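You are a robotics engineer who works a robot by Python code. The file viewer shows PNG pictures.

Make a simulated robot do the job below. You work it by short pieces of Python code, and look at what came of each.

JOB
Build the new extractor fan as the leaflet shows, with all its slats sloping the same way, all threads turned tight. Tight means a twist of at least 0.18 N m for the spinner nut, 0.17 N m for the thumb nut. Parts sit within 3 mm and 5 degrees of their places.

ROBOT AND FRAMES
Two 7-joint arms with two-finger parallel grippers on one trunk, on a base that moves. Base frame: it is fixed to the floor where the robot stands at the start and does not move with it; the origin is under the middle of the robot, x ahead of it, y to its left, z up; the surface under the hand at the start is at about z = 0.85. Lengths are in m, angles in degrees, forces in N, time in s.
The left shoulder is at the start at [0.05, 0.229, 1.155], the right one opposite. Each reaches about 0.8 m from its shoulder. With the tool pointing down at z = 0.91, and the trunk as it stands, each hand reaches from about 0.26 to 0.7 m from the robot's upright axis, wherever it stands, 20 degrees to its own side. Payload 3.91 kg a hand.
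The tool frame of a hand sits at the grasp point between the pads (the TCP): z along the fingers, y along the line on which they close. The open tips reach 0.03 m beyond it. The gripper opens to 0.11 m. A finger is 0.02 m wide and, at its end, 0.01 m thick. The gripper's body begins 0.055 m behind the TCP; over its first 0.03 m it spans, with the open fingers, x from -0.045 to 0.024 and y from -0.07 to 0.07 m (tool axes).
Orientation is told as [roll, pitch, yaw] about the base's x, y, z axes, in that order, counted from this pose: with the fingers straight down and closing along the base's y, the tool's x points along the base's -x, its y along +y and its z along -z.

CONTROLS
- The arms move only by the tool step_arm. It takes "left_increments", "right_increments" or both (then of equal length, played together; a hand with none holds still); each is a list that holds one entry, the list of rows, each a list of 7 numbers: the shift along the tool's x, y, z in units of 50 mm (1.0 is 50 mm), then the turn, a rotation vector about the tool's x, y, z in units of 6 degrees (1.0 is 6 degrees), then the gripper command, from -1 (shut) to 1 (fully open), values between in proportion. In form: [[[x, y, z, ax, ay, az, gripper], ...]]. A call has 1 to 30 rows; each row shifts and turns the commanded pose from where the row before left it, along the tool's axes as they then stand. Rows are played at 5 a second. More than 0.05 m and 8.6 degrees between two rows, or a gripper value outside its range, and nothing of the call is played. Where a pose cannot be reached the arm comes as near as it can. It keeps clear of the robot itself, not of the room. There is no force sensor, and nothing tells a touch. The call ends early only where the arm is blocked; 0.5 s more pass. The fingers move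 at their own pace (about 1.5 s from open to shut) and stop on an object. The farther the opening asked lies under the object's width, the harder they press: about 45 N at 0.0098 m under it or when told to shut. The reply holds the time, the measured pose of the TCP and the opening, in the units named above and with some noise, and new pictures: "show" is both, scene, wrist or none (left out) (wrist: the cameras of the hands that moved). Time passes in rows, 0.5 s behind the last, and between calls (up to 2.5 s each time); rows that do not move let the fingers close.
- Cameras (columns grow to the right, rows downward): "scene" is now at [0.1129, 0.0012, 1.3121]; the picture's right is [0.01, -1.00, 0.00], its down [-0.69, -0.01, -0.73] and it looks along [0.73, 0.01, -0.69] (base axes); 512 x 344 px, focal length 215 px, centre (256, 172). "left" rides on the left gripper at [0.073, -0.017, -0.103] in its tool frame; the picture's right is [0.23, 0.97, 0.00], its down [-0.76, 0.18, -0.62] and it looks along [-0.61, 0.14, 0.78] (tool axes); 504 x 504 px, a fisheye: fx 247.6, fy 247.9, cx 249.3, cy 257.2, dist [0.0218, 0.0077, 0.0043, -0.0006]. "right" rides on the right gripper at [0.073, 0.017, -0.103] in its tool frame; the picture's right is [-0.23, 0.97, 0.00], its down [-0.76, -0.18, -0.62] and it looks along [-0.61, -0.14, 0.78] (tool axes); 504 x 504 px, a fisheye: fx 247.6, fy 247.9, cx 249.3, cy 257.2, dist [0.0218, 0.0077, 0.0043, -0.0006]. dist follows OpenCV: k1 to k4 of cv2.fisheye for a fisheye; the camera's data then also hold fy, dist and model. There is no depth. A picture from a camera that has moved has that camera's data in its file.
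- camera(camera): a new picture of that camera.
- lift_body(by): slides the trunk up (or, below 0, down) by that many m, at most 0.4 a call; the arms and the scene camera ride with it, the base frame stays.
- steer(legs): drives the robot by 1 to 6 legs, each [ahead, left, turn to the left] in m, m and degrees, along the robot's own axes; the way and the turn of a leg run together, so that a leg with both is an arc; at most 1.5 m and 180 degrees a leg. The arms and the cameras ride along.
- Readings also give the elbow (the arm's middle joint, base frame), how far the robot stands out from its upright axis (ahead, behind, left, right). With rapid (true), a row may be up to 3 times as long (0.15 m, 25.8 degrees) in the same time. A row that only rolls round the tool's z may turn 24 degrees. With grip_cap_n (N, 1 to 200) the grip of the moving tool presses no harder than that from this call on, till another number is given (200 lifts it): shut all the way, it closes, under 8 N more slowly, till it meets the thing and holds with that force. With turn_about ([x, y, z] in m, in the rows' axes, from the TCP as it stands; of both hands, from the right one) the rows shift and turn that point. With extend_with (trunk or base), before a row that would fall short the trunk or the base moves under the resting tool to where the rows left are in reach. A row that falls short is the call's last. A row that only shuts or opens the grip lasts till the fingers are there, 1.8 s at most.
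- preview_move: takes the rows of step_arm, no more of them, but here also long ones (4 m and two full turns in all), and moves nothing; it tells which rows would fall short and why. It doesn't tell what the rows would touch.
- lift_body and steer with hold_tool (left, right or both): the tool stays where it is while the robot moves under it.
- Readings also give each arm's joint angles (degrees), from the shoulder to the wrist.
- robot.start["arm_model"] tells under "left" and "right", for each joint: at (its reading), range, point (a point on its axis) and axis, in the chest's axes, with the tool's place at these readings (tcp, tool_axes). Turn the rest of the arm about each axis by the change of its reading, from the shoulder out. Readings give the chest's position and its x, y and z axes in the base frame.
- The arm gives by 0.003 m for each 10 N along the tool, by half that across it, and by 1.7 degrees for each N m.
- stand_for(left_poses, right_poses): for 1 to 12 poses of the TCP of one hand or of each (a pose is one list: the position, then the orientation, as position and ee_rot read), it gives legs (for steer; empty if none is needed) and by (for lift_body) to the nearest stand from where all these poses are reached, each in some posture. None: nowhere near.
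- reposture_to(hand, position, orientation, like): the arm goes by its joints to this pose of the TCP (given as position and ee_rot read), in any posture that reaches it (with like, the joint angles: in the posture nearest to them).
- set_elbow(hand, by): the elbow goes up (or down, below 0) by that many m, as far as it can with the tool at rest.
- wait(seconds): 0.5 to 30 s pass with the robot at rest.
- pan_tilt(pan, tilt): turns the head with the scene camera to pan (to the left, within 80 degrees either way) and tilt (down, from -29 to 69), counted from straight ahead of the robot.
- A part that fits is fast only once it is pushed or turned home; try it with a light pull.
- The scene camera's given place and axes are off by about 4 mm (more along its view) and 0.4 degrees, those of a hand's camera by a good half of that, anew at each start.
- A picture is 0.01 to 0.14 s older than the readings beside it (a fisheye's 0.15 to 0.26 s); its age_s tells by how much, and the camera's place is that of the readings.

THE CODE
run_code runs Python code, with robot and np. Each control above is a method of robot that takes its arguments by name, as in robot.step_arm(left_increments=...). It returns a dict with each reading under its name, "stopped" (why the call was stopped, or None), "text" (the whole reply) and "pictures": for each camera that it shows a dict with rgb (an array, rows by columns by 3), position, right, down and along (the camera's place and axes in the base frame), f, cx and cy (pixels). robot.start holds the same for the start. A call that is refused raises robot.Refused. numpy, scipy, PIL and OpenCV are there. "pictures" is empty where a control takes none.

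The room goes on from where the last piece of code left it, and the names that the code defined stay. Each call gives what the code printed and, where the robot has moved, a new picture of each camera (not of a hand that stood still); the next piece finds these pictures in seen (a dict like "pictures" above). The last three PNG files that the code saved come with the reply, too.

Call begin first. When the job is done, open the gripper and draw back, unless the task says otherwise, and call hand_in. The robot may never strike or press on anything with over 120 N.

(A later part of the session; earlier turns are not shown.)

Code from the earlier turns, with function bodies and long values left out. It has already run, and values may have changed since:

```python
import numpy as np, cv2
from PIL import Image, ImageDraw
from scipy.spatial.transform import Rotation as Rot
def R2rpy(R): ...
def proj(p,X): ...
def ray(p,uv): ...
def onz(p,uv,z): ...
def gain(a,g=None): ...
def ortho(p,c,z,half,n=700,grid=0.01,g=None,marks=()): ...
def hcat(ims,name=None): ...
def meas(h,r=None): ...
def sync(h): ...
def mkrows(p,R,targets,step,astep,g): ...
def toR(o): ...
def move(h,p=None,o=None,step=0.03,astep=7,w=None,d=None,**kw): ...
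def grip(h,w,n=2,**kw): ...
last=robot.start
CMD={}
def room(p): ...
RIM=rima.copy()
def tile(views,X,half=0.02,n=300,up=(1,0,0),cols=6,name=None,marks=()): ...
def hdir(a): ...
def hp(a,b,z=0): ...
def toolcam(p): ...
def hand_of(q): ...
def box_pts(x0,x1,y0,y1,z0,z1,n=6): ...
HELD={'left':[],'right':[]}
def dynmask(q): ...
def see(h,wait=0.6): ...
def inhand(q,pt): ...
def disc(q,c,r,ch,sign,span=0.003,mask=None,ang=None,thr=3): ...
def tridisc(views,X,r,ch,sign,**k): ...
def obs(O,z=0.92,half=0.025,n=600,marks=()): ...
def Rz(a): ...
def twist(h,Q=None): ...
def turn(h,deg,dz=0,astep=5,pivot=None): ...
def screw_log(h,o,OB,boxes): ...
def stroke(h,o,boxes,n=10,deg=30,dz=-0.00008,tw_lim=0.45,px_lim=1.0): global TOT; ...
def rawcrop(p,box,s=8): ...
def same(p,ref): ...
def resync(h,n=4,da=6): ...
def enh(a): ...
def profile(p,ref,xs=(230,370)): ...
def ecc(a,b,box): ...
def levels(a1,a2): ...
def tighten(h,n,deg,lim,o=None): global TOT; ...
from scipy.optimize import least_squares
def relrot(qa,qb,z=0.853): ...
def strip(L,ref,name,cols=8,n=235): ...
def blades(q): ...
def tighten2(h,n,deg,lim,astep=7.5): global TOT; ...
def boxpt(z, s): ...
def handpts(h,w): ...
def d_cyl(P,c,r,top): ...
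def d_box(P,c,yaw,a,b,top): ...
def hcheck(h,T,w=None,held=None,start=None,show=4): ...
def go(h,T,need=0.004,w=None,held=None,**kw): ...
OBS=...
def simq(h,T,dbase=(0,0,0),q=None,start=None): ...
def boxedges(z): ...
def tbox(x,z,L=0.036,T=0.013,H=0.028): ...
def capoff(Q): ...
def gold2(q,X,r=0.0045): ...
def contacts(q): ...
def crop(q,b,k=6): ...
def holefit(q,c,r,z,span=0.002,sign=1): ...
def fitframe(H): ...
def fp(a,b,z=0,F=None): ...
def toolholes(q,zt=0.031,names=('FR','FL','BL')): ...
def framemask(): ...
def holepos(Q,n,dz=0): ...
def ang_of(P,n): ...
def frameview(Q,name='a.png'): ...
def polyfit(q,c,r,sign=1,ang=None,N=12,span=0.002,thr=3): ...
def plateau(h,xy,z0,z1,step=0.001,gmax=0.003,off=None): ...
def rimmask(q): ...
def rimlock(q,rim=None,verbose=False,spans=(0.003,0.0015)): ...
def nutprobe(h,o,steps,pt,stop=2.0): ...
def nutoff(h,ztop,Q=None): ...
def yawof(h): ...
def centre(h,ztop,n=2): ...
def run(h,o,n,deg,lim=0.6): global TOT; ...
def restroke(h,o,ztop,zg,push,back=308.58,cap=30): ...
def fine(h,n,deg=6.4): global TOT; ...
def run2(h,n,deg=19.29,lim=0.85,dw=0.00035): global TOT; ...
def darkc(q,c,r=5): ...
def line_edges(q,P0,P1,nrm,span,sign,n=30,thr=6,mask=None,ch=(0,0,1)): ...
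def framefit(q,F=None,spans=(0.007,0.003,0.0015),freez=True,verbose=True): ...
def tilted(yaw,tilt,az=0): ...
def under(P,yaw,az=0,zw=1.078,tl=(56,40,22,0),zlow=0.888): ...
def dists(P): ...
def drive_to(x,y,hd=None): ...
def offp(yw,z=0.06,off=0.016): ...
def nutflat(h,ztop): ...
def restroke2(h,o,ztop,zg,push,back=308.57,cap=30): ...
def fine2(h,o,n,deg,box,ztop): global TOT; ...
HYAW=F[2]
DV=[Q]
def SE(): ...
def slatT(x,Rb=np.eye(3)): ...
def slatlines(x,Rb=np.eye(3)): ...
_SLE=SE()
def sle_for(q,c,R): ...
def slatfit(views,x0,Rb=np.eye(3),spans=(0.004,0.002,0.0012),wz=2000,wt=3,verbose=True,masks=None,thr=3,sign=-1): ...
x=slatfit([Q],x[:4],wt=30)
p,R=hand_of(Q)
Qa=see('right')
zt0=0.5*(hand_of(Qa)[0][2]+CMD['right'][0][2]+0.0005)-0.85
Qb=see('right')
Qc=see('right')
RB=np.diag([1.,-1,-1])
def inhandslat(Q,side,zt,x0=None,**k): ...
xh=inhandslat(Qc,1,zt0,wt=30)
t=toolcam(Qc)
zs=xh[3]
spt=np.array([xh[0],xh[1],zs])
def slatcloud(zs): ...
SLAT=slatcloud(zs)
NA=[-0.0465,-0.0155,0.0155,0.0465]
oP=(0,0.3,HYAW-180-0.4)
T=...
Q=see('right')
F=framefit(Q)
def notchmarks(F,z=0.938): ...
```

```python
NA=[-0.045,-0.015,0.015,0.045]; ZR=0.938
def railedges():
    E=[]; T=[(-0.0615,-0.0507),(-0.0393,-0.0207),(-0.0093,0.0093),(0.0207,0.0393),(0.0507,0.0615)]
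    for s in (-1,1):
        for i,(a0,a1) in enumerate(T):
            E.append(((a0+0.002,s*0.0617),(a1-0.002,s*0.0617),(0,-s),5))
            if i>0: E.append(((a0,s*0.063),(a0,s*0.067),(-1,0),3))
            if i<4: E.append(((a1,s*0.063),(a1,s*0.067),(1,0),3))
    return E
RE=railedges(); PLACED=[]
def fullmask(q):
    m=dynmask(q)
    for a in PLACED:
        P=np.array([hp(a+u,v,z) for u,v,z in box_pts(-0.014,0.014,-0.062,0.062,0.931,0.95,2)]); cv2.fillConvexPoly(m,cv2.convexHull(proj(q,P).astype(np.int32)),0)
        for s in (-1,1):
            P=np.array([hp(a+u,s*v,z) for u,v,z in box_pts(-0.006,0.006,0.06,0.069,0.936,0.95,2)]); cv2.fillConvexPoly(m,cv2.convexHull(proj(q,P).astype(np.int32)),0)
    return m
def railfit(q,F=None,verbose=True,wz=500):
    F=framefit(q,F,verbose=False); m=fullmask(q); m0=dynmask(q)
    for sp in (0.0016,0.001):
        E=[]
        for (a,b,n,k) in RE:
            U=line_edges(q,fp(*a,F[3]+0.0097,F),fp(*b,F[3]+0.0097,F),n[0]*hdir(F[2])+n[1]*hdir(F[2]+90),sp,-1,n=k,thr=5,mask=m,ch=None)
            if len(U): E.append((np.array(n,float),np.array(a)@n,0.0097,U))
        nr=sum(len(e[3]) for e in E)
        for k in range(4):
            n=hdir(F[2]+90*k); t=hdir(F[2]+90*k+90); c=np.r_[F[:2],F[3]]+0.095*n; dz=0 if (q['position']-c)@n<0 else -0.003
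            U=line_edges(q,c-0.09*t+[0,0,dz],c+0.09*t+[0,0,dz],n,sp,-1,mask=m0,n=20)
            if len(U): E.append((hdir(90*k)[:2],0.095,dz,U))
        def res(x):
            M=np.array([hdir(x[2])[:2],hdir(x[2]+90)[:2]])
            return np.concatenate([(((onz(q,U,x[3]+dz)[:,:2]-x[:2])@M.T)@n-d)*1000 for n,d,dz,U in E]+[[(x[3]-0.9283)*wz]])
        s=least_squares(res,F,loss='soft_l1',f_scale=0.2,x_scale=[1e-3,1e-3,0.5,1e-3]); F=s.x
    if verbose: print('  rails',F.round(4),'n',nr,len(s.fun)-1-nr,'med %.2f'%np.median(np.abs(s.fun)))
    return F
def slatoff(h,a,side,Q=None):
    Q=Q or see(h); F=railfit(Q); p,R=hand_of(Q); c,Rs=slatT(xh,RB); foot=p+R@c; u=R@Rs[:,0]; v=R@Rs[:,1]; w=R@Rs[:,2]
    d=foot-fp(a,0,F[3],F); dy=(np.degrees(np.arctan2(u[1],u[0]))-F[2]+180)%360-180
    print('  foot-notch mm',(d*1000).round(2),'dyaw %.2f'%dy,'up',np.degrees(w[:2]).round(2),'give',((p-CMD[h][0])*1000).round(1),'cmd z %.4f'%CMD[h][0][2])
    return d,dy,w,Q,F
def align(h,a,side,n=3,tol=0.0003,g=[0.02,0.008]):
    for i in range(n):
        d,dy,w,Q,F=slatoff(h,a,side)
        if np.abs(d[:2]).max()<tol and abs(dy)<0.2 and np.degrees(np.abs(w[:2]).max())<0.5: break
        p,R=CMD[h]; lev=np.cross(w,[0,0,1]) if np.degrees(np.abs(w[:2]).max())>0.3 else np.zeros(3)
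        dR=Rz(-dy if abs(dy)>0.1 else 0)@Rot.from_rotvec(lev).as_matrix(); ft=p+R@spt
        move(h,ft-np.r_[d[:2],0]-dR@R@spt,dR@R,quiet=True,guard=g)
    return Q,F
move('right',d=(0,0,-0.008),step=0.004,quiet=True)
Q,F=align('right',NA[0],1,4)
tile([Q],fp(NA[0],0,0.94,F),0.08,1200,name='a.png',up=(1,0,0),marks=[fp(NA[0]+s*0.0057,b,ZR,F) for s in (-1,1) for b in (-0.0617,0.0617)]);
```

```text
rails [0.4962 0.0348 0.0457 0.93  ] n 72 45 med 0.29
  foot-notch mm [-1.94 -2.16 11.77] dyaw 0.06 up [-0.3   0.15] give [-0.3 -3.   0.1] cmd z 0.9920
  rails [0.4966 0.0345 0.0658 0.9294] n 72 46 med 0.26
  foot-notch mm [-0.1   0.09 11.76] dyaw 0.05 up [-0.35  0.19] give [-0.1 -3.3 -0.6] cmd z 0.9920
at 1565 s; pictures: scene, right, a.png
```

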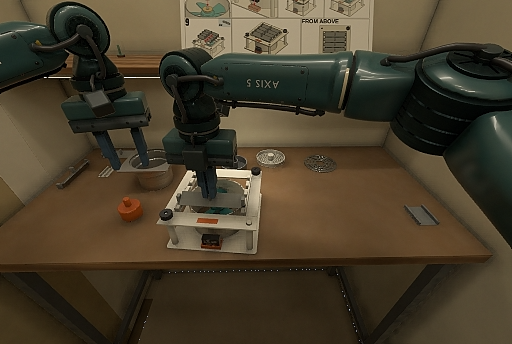

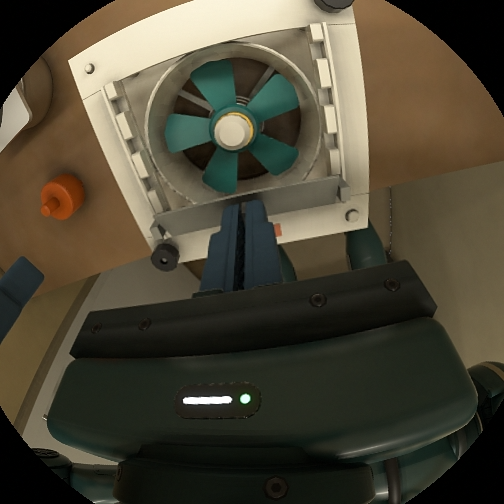

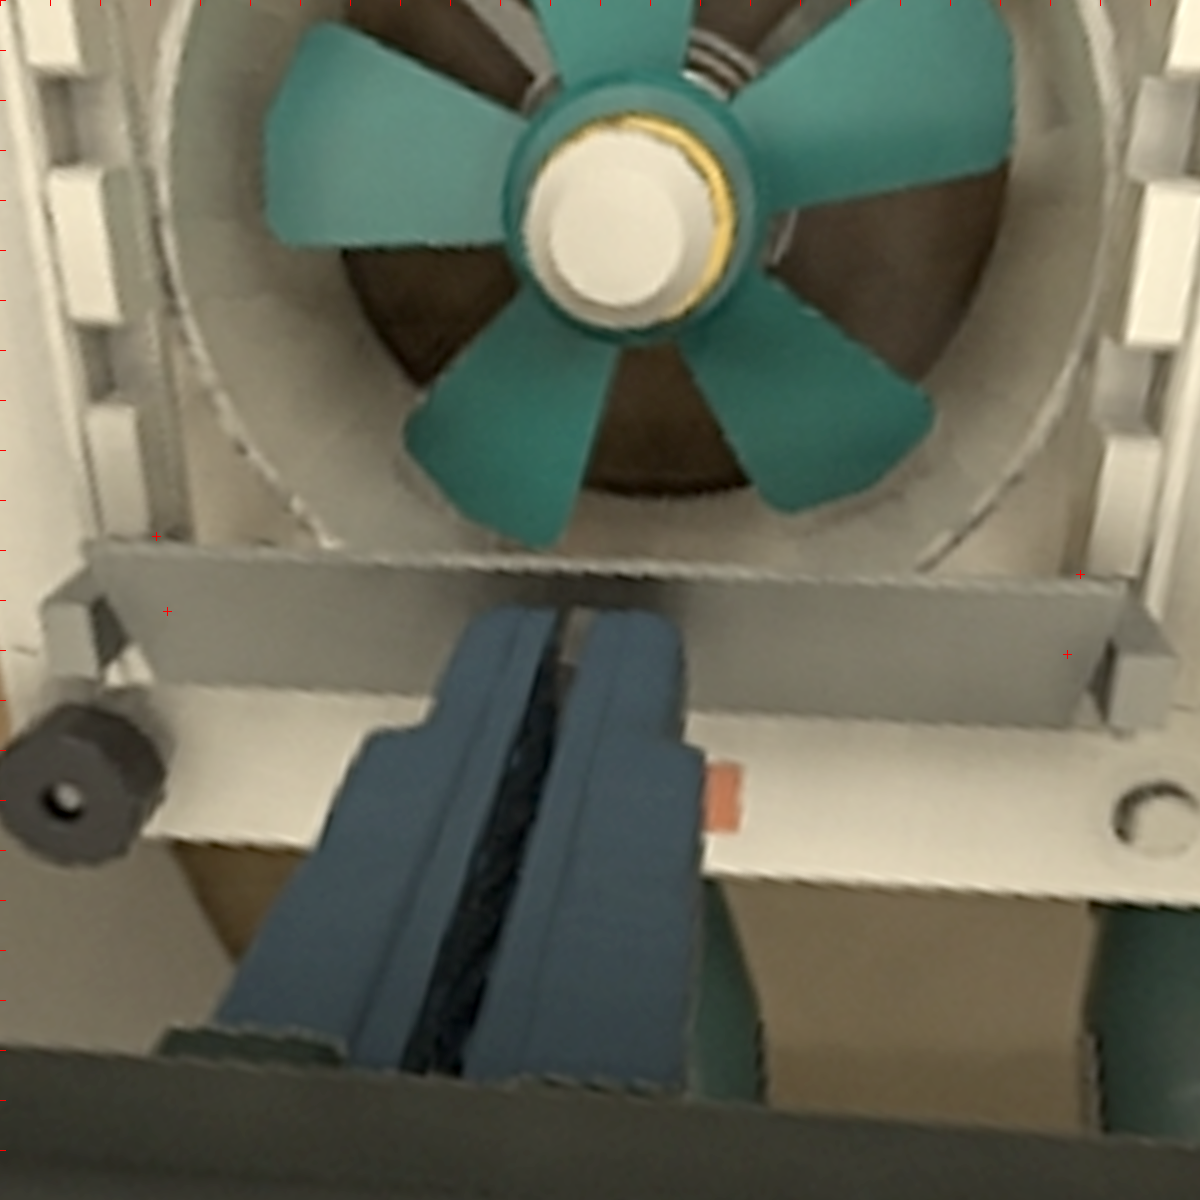

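```python
def insert(h,a,side,steps,stop=3.0,g=[0.02,0.008]):
    d,dy,w,Q,F=slatoff(h,a,side); z0=d[2]-CMD[h][0][2]
    for dz in steps:
        move(h,d=(0,0,dz),step=0.002,quiet=True,tol=0.02,guard=g); d,dy,w,Q,F=slatoff(h,a,side); lag=(d[2]-CMD[h][0][2]-z0)*1000; print('   lag %.1f'%lag)
        if lag>stop: break
    return Q,F
Q,F=insert('right',NA[0],1,[-0.002]*8)
inhandslat(Q,1,zs,x0=xh,wt=0.5,spans=(0.0012,0.001),sign=0)
tile([Q],fp(NA[0],0,0.94,F),0.08,1200,name='a.png',up=(1,0,0));
```

```text
rails [0.4965 0.0345 0.0439 0.9294] n 72 46 med 0.28
  foot-notch mm [-0.    0.01 11.88] dyaw 0.07 up [-0.35  0.18] give [-0.1 -3.3 -0.5] cmd z 0.9920
  rails [0.495  0.0352 0.0108 0.9299] n 71 45 med 0.29
  foot-notch mm [0.03 0.01 9.88] dyaw 0.08 up [-0.34  0.26] give [-1.5 -2.5 -0. ] cmd z 0.9900
   lag 0.0
  rails [0.496  0.0353 0.0197 0.9296] n 70 45 med 0.26
  foot-notch mm [ 0.01 -0.01  8.49] dyaw 0.08 up [-0.29  0.19] give [-0.5 -2.6  0.3] cmd z 0.9880
   lag 0.6
  rails [0.4956 0.0354 0.0397 0.9298] n 70 44 med 0.29
  foot-notch mm [-0.02 -0.01  6.05] dyaw 0.06 up [-0.29  0.22] give [-1.  -2.4  0.1] cmd z 0.9860
   lag 0.2
  rails [0.4962 0.0339 0.0583 0.929 ] n 70 43 med 0.28
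  foot-notch mm [-0.16  0.08  3.92] dyaw 0.03 up [-0.25  0.2 ] give [-0.5 -3.8 -0.8] cmd z 0.9840
   lag 0.0
  rails [0.496  0.0344 0.0584 0.9293] n 70 44 med 0.21
  foot-notch mm [-0.18  0.04  2.62] dyaw 0.05 up [-0.34  0.18] give [-0.8 -3.4  0.1] cmd z 0.9820
   lag 0.7
  rails [0.4961 0.0345 0.0321 0.9298] n 70 42 med 0.28
  foot-notch mm [-0.21  0.1   0.57] dyaw 0.04 up [-0.39  0.24] give [-0.7 -3.1  0.6] cmd z 0.9800
   lag 0.7
  rails [0.496  0.0343 0.092  0.929 ] n 70 43 med 0.29
  foot-notch mm [-0.5   0.07 -1.21] dyaw 0.02 up [-0.24  0.22] give [-1.  -3.4  0. ] cmd z 0.9780
   lag 0.9
  rails [0.496  0.0344 0.1341 0.929 ] n 70 43 med 0.27
  foot-notch mm [-0.51  0.08 -1.21] dyaw -0.03 up [-0.33  0.15] give [-1.1 -3.4  2. ] cmd z 0.9760
   lag 2.9
slat [ 0.0003 -0.0001 -0.0547  0.0502  0.0001  0.0006] n 0 med 0.00
at 1574 s; pictures: scene, right, a.png
```

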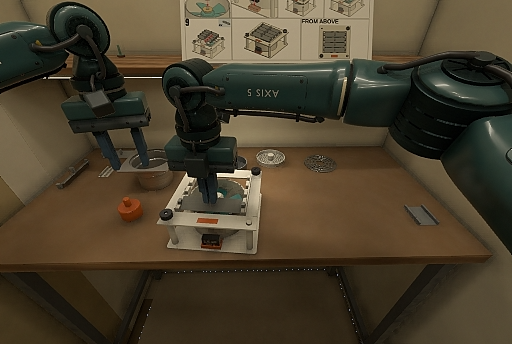

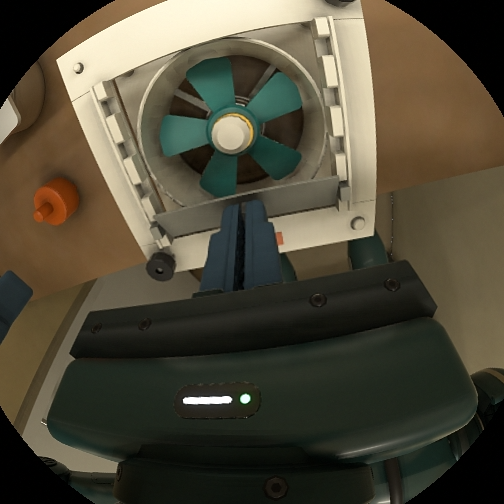

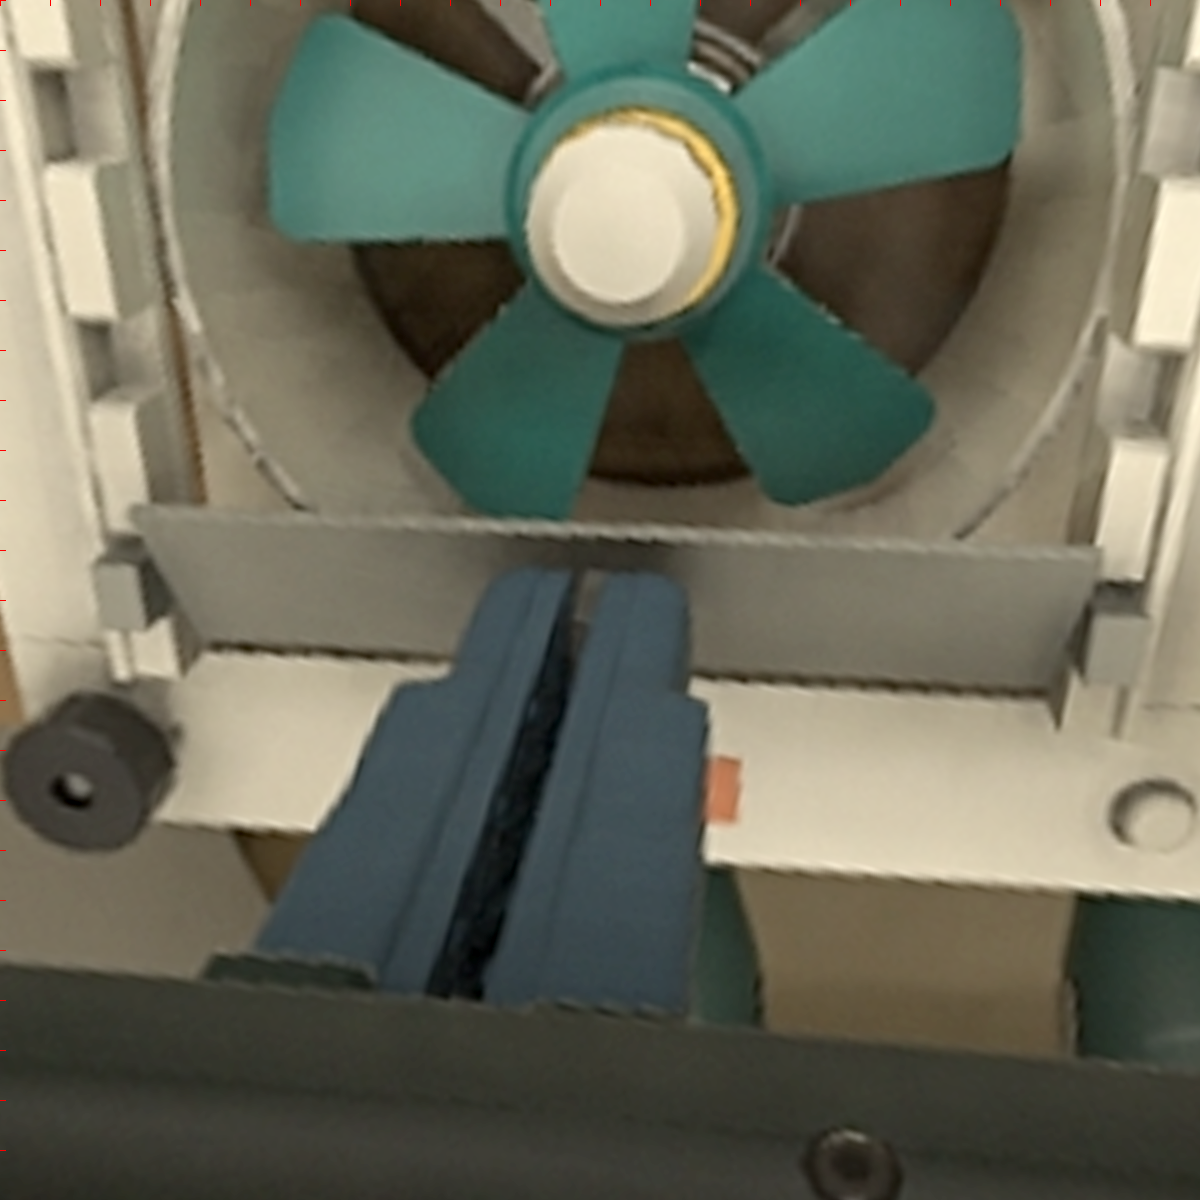

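```python
Q,F=insert('right',NA[0],1,[-0.002]*2,stop=9)
move('right',d=(0,0,0.006),step=0.003,quiet=True,tol=0.02); slatoff('right',NA[0],1)
move('right',d=(0,0,0.002),step=0.003,quiet=True,tol=0.02); slatoff('right',NA[0],1)
move('right',d=(0,0,-0.006),step=0.002,quiet=True,tol=0.02); slatoff('right',NA[0],1);
```

```text
rails [0.496  0.0344 0.1404 0.929 ] n 70 42 med 0.27
  foot-notch mm [-0.51  0.08 -1.2 ] dyaw -0.04 up [-0.33  0.15] give [-1.1 -3.4  2. ] cmd z 0.9760
  rails [0.496  0.0344 0.0702 0.9289] n 70 42 med 0.26
  foot-notch mm [-0.48  0.08 -1.18] dyaw -0.02 up [-0.34  0.13] give [-1.1 -3.4  4. ] cmd z 0.9740
   lag 2.0
  rails [ 0.4954  0.0347 -0.007   0.9293] n 70 42 med 0.27
  foot-notch mm [-0.51  0.06 -1.25] dyaw -0.02 up [-0.3  -0.02] give [-1.6 -3.2  6.2] cmd z 0.9720
   lag 3.9
  rails [0.4954 0.0347 0.0561 0.9292] n 70 42 med 0.27
  foot-notch mm [-0.51  0.03 -1.18] dyaw -0.02 up [-0.28  0.08] give [-1.6 -3.2  0.2] cmd z 0.9780
  rails [0.4956 0.0348 0.1079 0.9286] n 70 42 med 0.29
  foot-notch mm [-0.5   0.05 -1.21] dyaw 0.00 up [-0.22  0.19] give [-1.3 -3.  -2.3] cmd z 0.9800
  rails [0.4956 0.0348 0.0628 0.9286] n 70 42 med 0.29
  foot-notch mm [-0.48  0.06 -1.22] dyaw -0.02 up [-0.31  0.1 ] give [-1.5 -3.   3.6] cmd z 0.9740
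at 1580 s; pictures: scene
```

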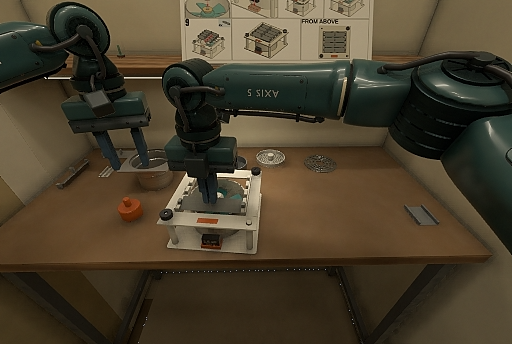

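```python
move('right',d=(0,0,0.0035),step=0.002,quiet=True,tol=0.02)
grip('right',0.016,n=3,quiet=True); HELD['right']=[]; sync('right')
move('right',d=(0,0,0.04),step=0.01,quiet=True); PLACED=[NA[0]]; OBS['s0']=(tuple(hp(NA[0],0)[:2]),HYAW,0.013,0.068,0.958)
Q=see('right'); F=railfit(Q); RIM[:2]=F[:2]; HYAW=0.05
tile([Q],fp(NA[0],0,0.94,F),0.085,1000,name='a.png',up=(1,0,0),marks=slatlines([*fp(NA[0],0,0,F)[:2],F[2],F[3]-0.001,0,0]))
go('right',[((0.45,-0.04,1.05),(0,0,-90)),((0.40,-0.10,1.06),(0,0,-10))],w=0.04)
b0=np.array(last['robot x, y, heading'][:2]); print(b0)
def at(tip,R,zt=0.03): return np.array(tip,float)-R[:,2]*zt
RB_=tilted(185,32,5); RC_=tilted(93,25,93); RA_=tilted(3,25,3)
TB=[((0.53,0.15,1.03),(0,0,100)),((0.56,0.33,1.02),tilted(170,10,5)),((0.62,0.42,0.96),tilted(185,32,5)),((0.66,0.43,0.93),RB_),(at((0.752,0.44,0.90),RB_),RB_),(at((0.752,0.44,0.871),RB_),RB_)]
TC=[((0.53,0.15,1.03),(0,0,60)),((0.56,0.33,1.02),tilted(93,5,93)),((0.56,0.45,0.97),RC_),((0.56,0.47,0.925),RC_),(at((0.633,0.508,0.895),RC_),RC_),(at((0.633,0.508,0.871),RC_),RC_)]
for b in [(0.08,-0.085),(0.10,-0.085),(0.12,-0.085)]:
    db=np.r_[np.array(b)-b0,0]; print(b); simq('left',TB,dbase=db); simq('left',TC,dbase=db)
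hcheck('left',TB,w=0.02,show=6); hcheck('left',TC,w=0.02,show=6)
```

```text
rails [0.4956 0.0355 0.1228 0.9293] n 72 56 med 0.29
  clear: [('fing', 's0', 30, 0.02), ('fing', 'rail-1', 56, 0.05), ('fing', 'plate', 59, 0.02), ('fing', 'rail1', 60, 0.02)]
 right t=1589 pos [ 0.4007 -0.0998  1.061 ] rpy [ -0.1  -0.1 -10.2] open 0.0397 err [0.7 0.2 1. ] [-0.1 -0.1 -0.2] J [113, 22, -84, 100, -66, 101, -84] elb [ 0.36 -0.39  1.19] clr wall,shelf (0.1, 0.225) 
[ 0.0176 -0.0894]
(0.08, -0.085)
  sim [ 91.  40. -97.  33. -79.  55.  -8.] minclr [0.028 0.007] miss 0.0
  sim [  96.   40. -107.   37. -102.   84.  -93.] minclr [ 0.054 -0.   ] miss 0.0
(0.1, -0.085)
  sim [  93.   47. -100.   45.  -82.   54.   -2.] minclr [0.021 0.007] miss 0.0
  sim [  97.   46. -107.   48. -103.   85.  -89.] minclr [ 0.043 -0.001] miss 0.0
(0.12, -0.085)
  sim [  95.   52. -102.   54.  -84.   53.    2.] minclr [0.016 0.007] miss 0.0
  sim [  99.   51. -107.   56. -105.   86.  -85.] minclr [ 0.035 -0.001] miss 0.0
  clear: [('fing', 'slatB', 0, 0.98), ('body', 'shelf', 0, 0.41), ('fing', 'table', 16, 1.0), ('body', 'slatC', 37, 1.0), ('body', 'drain', 38, 1.0), ('fing', 'slatC', 40, 1.0)]
  clear: [('fing', 'slatC', 0, 0.99), ('body', 'shelf', 0, 0.27), ('fing', 'table', 17, 1.0), ('body', 'drain', 40, 1.0), ('fing', 'lwall', 40, 0.96), ('body', 'lwall', 43, 0.96)]
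at 1589 s; pictures: scene, right, a.png
```

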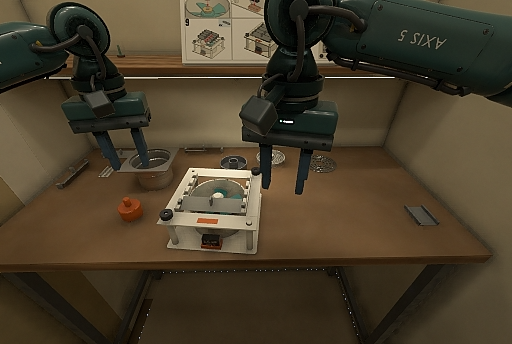

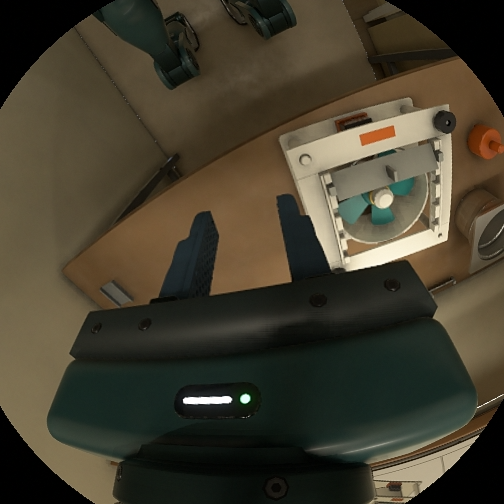

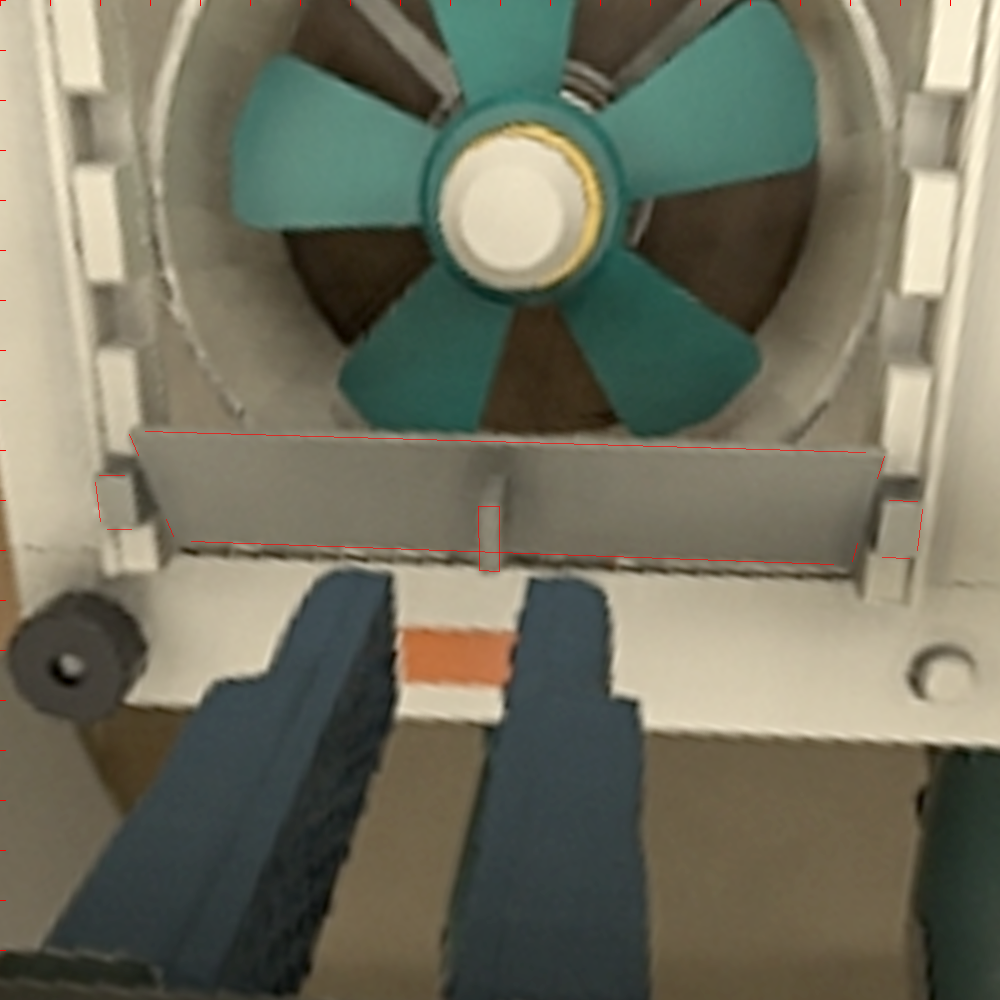

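```python
T=[((0.51,0.28,1.04),(0,0,40)),((0.53,0.37,0.99),tilted(50,15,50)),((0.56,0.42,0.95),tilted(55,30,50))]
simq('left',T); hcheck('left',T,w=0.08)
go('left',T[:2],w=0.09,guard=[0.02,0.01]); W1=see('left')
go('left',T[2:],guard=[0.02,0.01]); W2=see('left')
Image.fromarray(gain(W2['rgb'])).resize((1008,1008),Image.BICUBIC).save('a.png')
hcat([ortho(W2,(0.68,0.45),0.865,0.14,900,grid=0.02),ortho(W1,(0.68,0.45),0.865,0.14,900,grid=0.02)],'b.png')
```

```text
sim [ 102.   58. -100.   79. -112.   80. -107.] minclr [0.054 0.076] miss 0.0
  clear: [('body', 'shelf', 19, 0.64), ('fing', 'drain', 38, 0.72), ('fing', 'slatC', 57, 1.0), ('body', 'drain', 66, 1.0)]
  clear: [('body', 'shelf', 19, 0.85), ('fing', 'drain', 36, 0.96), ('fing', 's0', 67, 0.04), ('fing', 'shelf', 69, 0.48)]
 left t=1591 pos [0.5287 0.3689 0.9901] rpy [  0.2 -15.   49.8] open 0.0906 err [-1.3 -1.1  0.1] [ 0.1  0.1 -0.1] J [105, 56, -94, 78, -98, 95, -114] elb [0.21 0.4  1.12] clr wall,shelf (0.061, 0.078) 
  clear: [('body', 'shelf', 26, 0.11), ('fing', 'drain', 38, 0.11), ('fing', 'slatC', 57, 1.0), ('body', 'drain', 66, 1.0)]
 left t=1593 pos [0.5596 0.4189 0.9509] rpy [ -2.8 -29.8  55.9] open 0.0906 err [-0.4 -1.1  0.9] [-0.   0.1  0.2] J [102, 58, -100, 79, -112, 80, -107] elb [0.21 0.41 1.1 ] clr wall,shelf (0.054, 0.079)
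at 1593 s; pictures: scene, left, a.png, b.png
```

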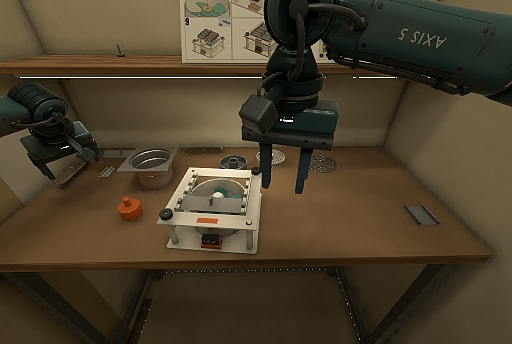

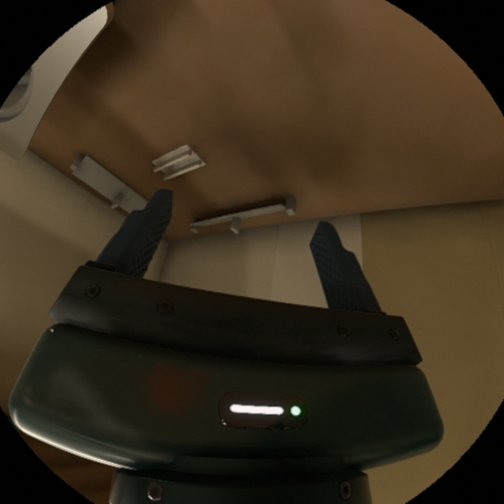

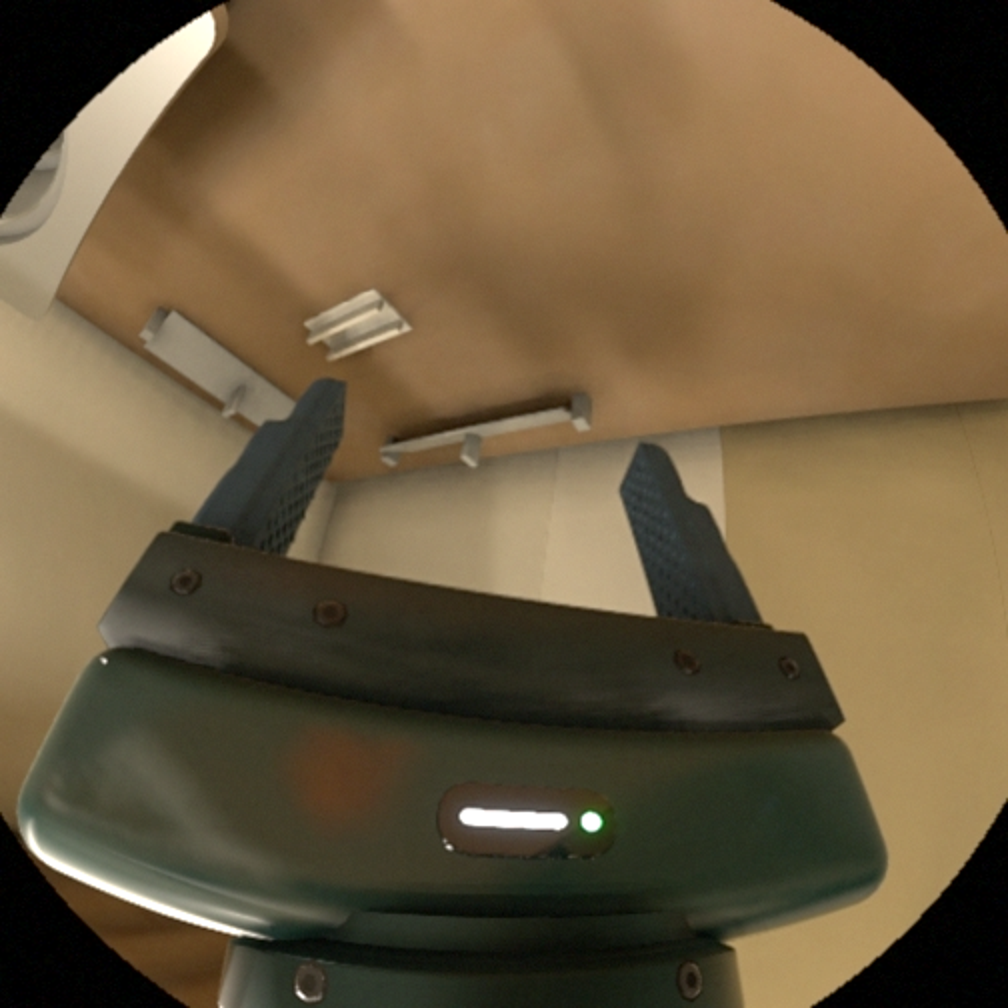

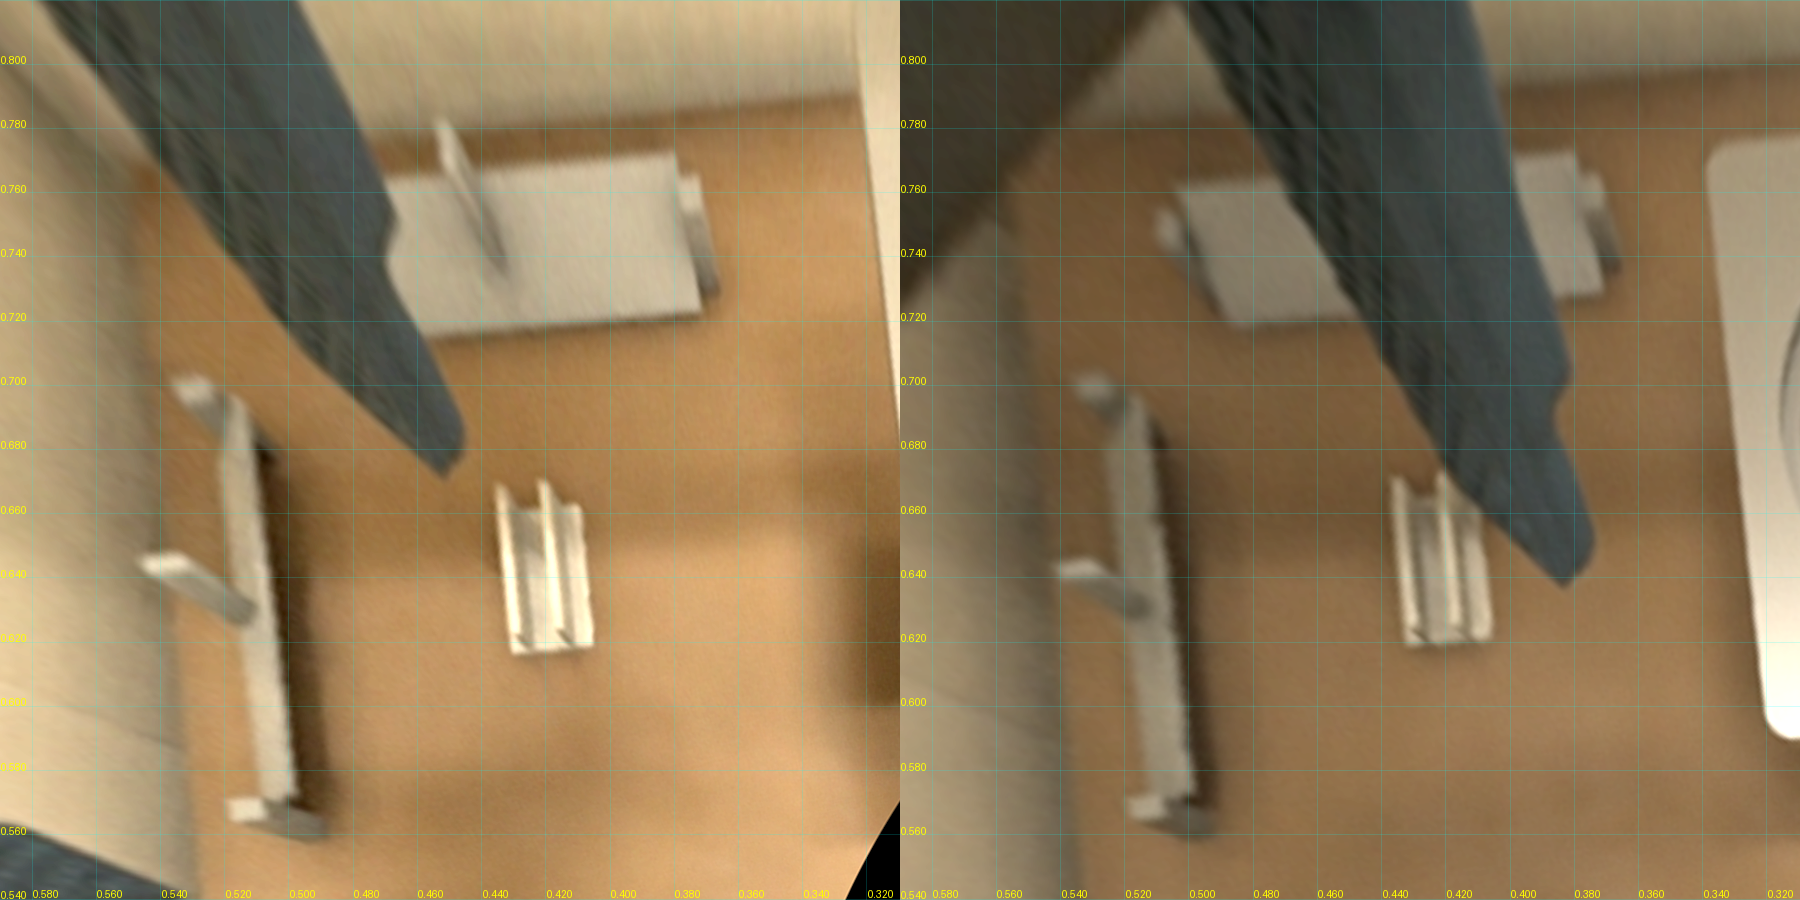

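```python
xC=slatfit([W1,W2],[0.632,0.517,-84,0.85],spans=(0.006,0.003,0.0015),wt=30,thr=1.5); xB=slatfit([W1,W2],[0.752,0.44,4.5,0.85],spans=(0.006,0.003,0.0015),wt=30,thr=1.5)
print(room(np.r_[xC[:2],0]),room(np.r_[xB[:2],0]))
a=tile([W2],np.r_[xC[:2],0.865],0.08,900,name='t.png',up=(0,0,1),marks=slatlines(xC)); i1=Image.open('t.png').copy()
a=tile([W1],np.r_[xB[:2],0.865],0.08,900,name='t.png',up=(0,0,1),marks=slatlines(xB)); hcat([i1,Image.open('t.png').copy()],'t.png')
OBS['stand']=((0.645,0.425),5,0.026,0.016,0.866)
def slatpath_C(x):
    az=x[2]+180; R=lambda t: tilted(az,t,az); c=np.r_[x[:2],0]; al=hdir(az-90); u=hdir(x[2])
    return [((0.52,0.20,1.04),(0,0,70)),((0.53,0.35,1.02),tilted(az,8,az)),(at(c-0.095*al+0.03*u+[0,0,0.93],R(25)),R(25)),(at(c-0.09*al+0.006*u+[0,0,0.89],R(31)),R(31)),(at(c+0.0*u+[0,0,0.889],R(31)),R(31)),(at(c-0.002*u+[0,0,0.8715],R(18)),R(18))]
TC=slatpath_C(xC); OBS.pop('slatC',None)
st=(np.array([0.52,0.11,1.05]),toR((0,0,6)))
hcheck('left',TC,w=0.022,show=6,start=st)
for b in [(0.10,-0.085),(0.11,-0.09)]:
    db=np.r_[np.array(b)-b0,0]; simq('left',TC,dbase=db,q=[112,40,-86,103,-69,103,-112],start=st)
```

```text
slat [  0.631    0.5179 -82.5227   0.8491   0.0014   0.0028] n 156 med 0.35
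slat [0.7494 0.438  4.8967 0.8489 0.0016 0.0004] n 74 med 0.29
[0.6705 0.4656 0.    ] [0.7822 0.3765 0.    ]
  clear: [('body', 'shelf', 4, 0.54), ('body', 'lwall', 17, 1.0), ('fing', 'table', 18, 1.0), ('fing', 'lwall', 27, 1.0), ('body', 'drain', 38, 0.79), ('fing', 'stand', 64, 0.85)]
  sim [  96.   43. -105.   35.  -97.   86.  -95.] minclr [0.039 0.013] miss 0.0
  sim [  97.   46. -105.   39.  -97.   86.  -94.] minclr [0.04  0.013] miss 0.0
at 1593 s; pictures: t.png
```

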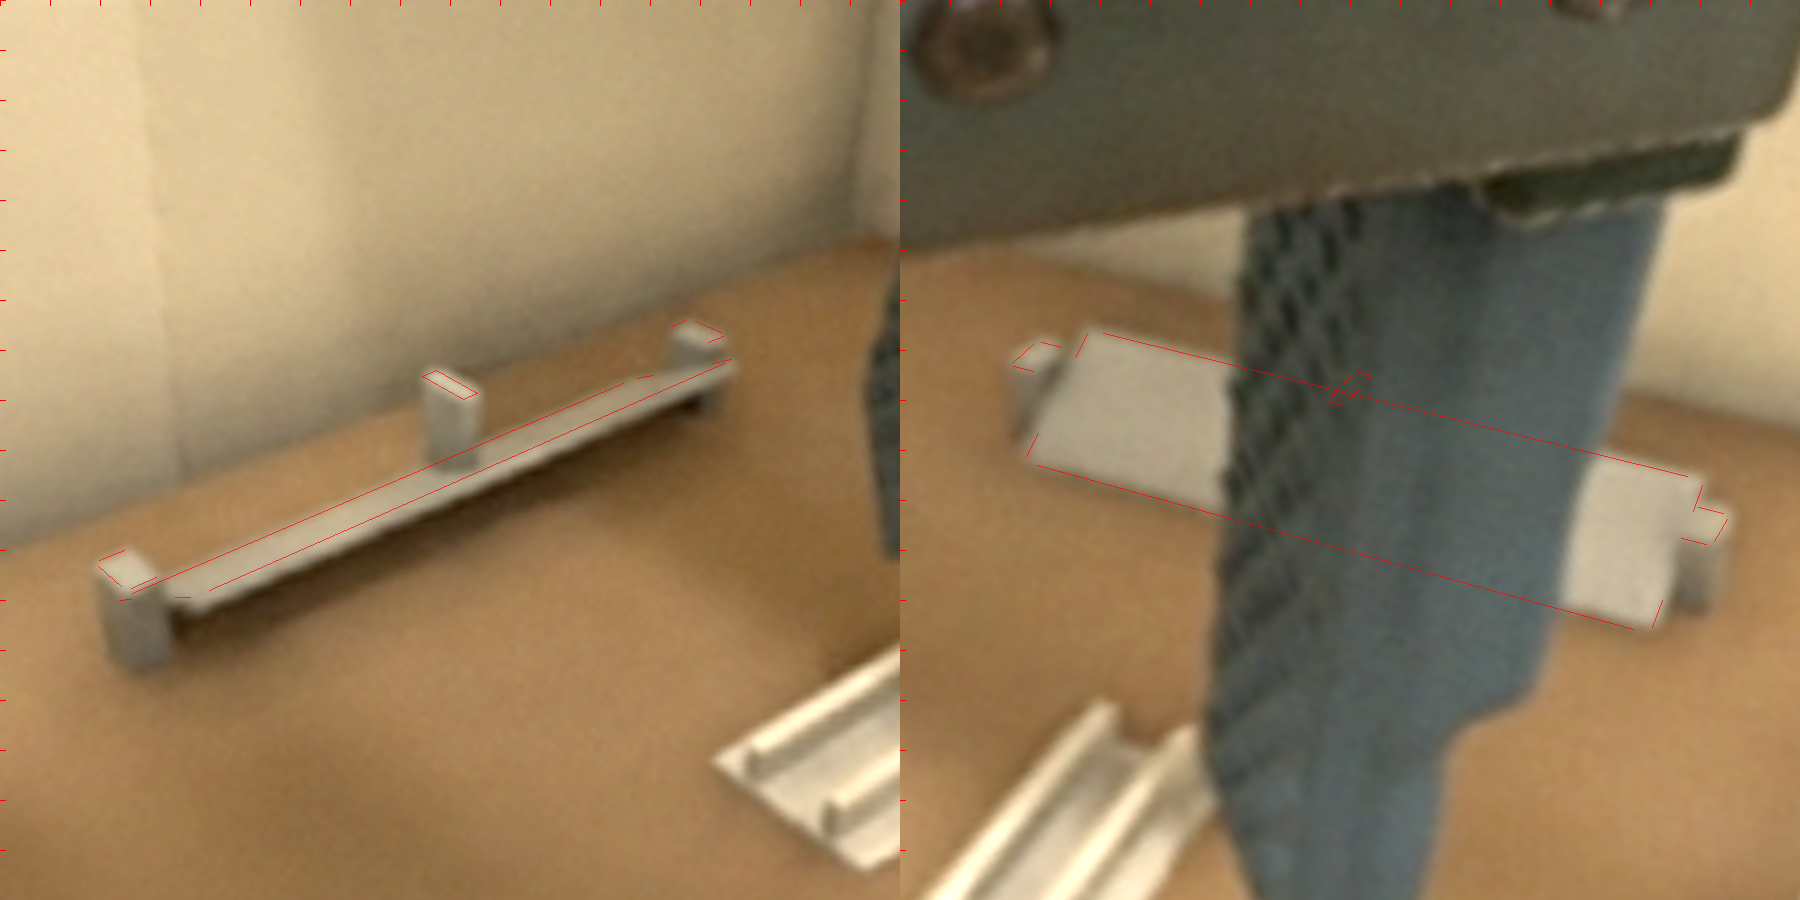

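```python
go('left',[((0.52,0.37,0.99),tilted(50,15,50)),((0.49,0.26,1.04),(0,0,40)),((0.43,0.13,1.05),(0,0,40))],w=0.022,guard=[0.02,0.01])
go('right',[((0.35,-0.125,1.06),(0,0,-10))],quiet=True)
drive_to(0.105,-0.085)
def slatpath_C(x):
    az=x[2]+180; R=lambda t: tilted(az,t,az); c=np.r_[x[:2],0]; al=hdir(az-90); u=hdir(x[2])
    return [((0.51,0.20,1.03),(0,0,az)),((0.515,0.34,1.005),tilted(az,8,az)),(at(c-0.105*al+0.03*u+[0,0,0.925],R(25)),R(25)),(at(c-0.09*al+0.006*u+[0,0,0.89],R(31)),R(31)),(at(c+0.0*u+[0,0,0.889],R(31)),R(31))]
TC=slatpath_C(xC); hcheck('left',TC,w=0.022,show=6); simq('left',TC)
def handgap(T=None):
    Fa,Ba=handpts('right',last['right_opening']); p,R=meas('right'); A=p+np.vstack([Fa,Ba])@R.T
    Fb,Bb=handpts('left',0.02); B=np.vstack([Fb,Bb]); p0,R0_=CMD['left']; rows,poses=mkrows(p0,R0_,[(p,toR(o)) for p,o in T],0.02,8,0)
    from scipy.spatial import cKDTree; k=cKDTree(A); return round(min(k.query(p+B@R.T)[0].min() for p,R in poses),3)
print(handgap(TC))
```

```text
clear: [('body', 'shelf', 31, 0.25), ('fing', 'drain', 52, 0.3), ('fing', 's0', 62, 1.0), ('body', 'drain', 69, 0.02)]
 left t=1597 pos [0.429  0.1287 1.0492] rpy [-0.2  0.  40.1] open 0.0221 err [-1.  -1.3 -0.8] [-0.2 -0.1  0.1] J [112, 44, -87, 102, -70, 104, -84] elb [0.25 0.36 1.16] clr wall,shelf (0.107, 0.179) 
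  clear: [('fing', 's0', 89, 0.14), ('fing', 'FR', 101, 0.14), ('fing', 'plate', 102, 0.14), ('fing', 'rail-1', 102, 0.14)]
leg [ 0.087 -0.002  0.   ]
 left t=1599 pos [0.516  0.1333 1.0488] rpy [-0.3  0.1 40.1] open 0.0221 err [0. 0. 0.] [0. 0. 0.] J [112, 44, -87, 102, -70, 104, -84] elb [0.34 0.37 1.16] clr wall,shelf (0.109, 0.1) 
 right t=1599 pos [ 0.438  -0.1212  1.061 ] rpy [ -0.3  -0.1 -10.2] open 0.0397 err [0. 0. 0.] [0. 0. 0.] J [116, 28, -82, 112, -61, 99, -77] elb [ 0.43 -0.41  1.19] clr wall,shelf (0.069, 0.18) 
base [0.106, -0.0843, 4.4] chest [0.103, -0.0843, 1.0686] [0.481, 0.295, 0.492, 0.415] {} None
  clear: [('body', 'shelf', 23, 0.56), ('fing', 'lwall', 30, 1.0), ('fing', 'table', 34, 1.0), ('body', 'drain', 38, 0.84), ('body', 'lwall', 41, 1.0), ('fing', 'drain', 52, 0.48)]
  sim [  99.   46. -109.   49. -108.   88.  -83.] minclr [0.031 0.015] miss 0.0
0.091
at 1599 s; pictures: scene, right, left
```

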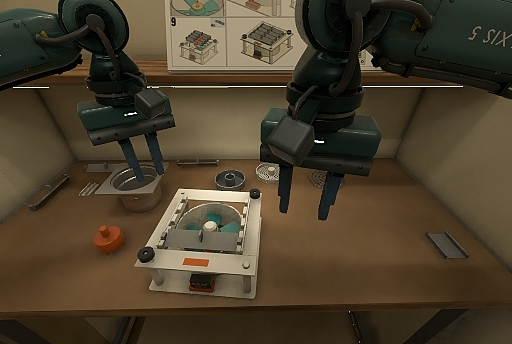

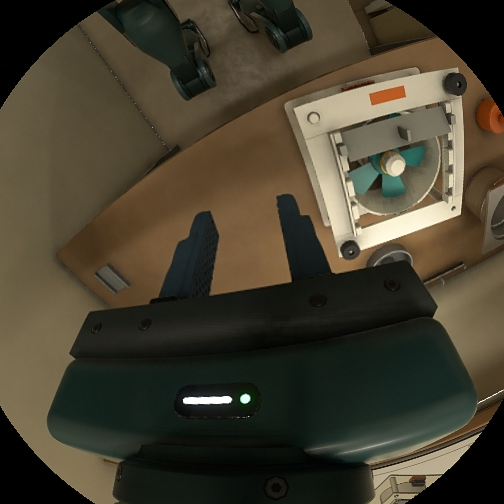

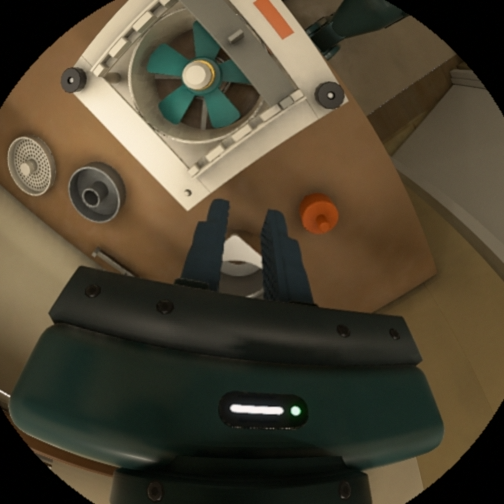

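```python
G=[0.02,0.008]
go('left',TC[:2],step=0.02,guard=G)
go('left',TC[2:4],step=0.015,guard=G); Q=see('left'); x1=slatfit([Q],xC[:4],wt=30,thr=1.5)
TC=slatpath_C(x1)
go('left',TC[4:],step=0.012,guard=G); Q=see('left'); x2=slatfit([Q],x1[:4],wt=30,thr=1.5); p,R=hand_of(Q); print('tip',p+0.03*R[:,2])
tile([Q],np.r_[x2[:2],0.865],0.08,1000,name='a.png',up=(0,0,1),marks=slatlines(x2));
```

```text
clear: [('body', 'shelf', 24, 1.0), ('fing', 'drain', 52, 0.92), ('fing', 's0', 78, 0.03), ('fing', 'rail1', 79, 0.11)]
 left t=1603 pos [0.5136 0.3392 1.005 ] rpy [-0.2 -8.1 97.5] open 0.0221 err [-1.4 -0.8 -0. ] [ 0.1 -0.2 -0. ] J [112, 66, -97, 97, -86, 107, -56] elb [0.25 0.43 1.12] clr wall,shelf (0.034, 0.064) 
  clear: [('body', 'shelf', 23, 0.13), ('fing', 'table', 35, 1.0), ('body', 'drain', 38, 1.0), ('fing', 'lwall', 40, 1.0)]
 left t=1606 pos [0.5428 0.4845 0.9163] rpy [  0.  -31.2  97.8] open 0.0221 err [-1.8 -0.4  0.6] [0.2 0.  0.3] J [103, 65, -107, 83, -113, 96, -70] elb [0.26 0.43 1.1 ] clr wall,shelf (0.036, 0.043) 
slat [  0.6301   0.5172 -82.6355   0.8491  -0.       0.0019] n 75 med 0.17
  clear: [('fing', 'lwall', 30, 1.0), ('fing', 'table', 34, 1.0), ('body', 'drain', 38, 0.08), ('body', 'lwall', 42, 1.0)]
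 left t=1609 pos [0.6314 0.5012 0.9161] rpy [  0.  -31.   97.8] open 0.0221 err [-0.7 -0.7  1.4] [0.  0.  0.4] J [97, 46, -105, 50, -111, 89, -83] elb [0.35 0.38 1.1 ] clr wall,shelf (0.098, 0.013) 
slat [  0.6315   0.5173 -82.6021   0.8492  -0.       0.0021] n 80 med 0.22
tip [0.629  0.5168 0.8906]
at 1609 s; pictures: scene, left, a.png
```

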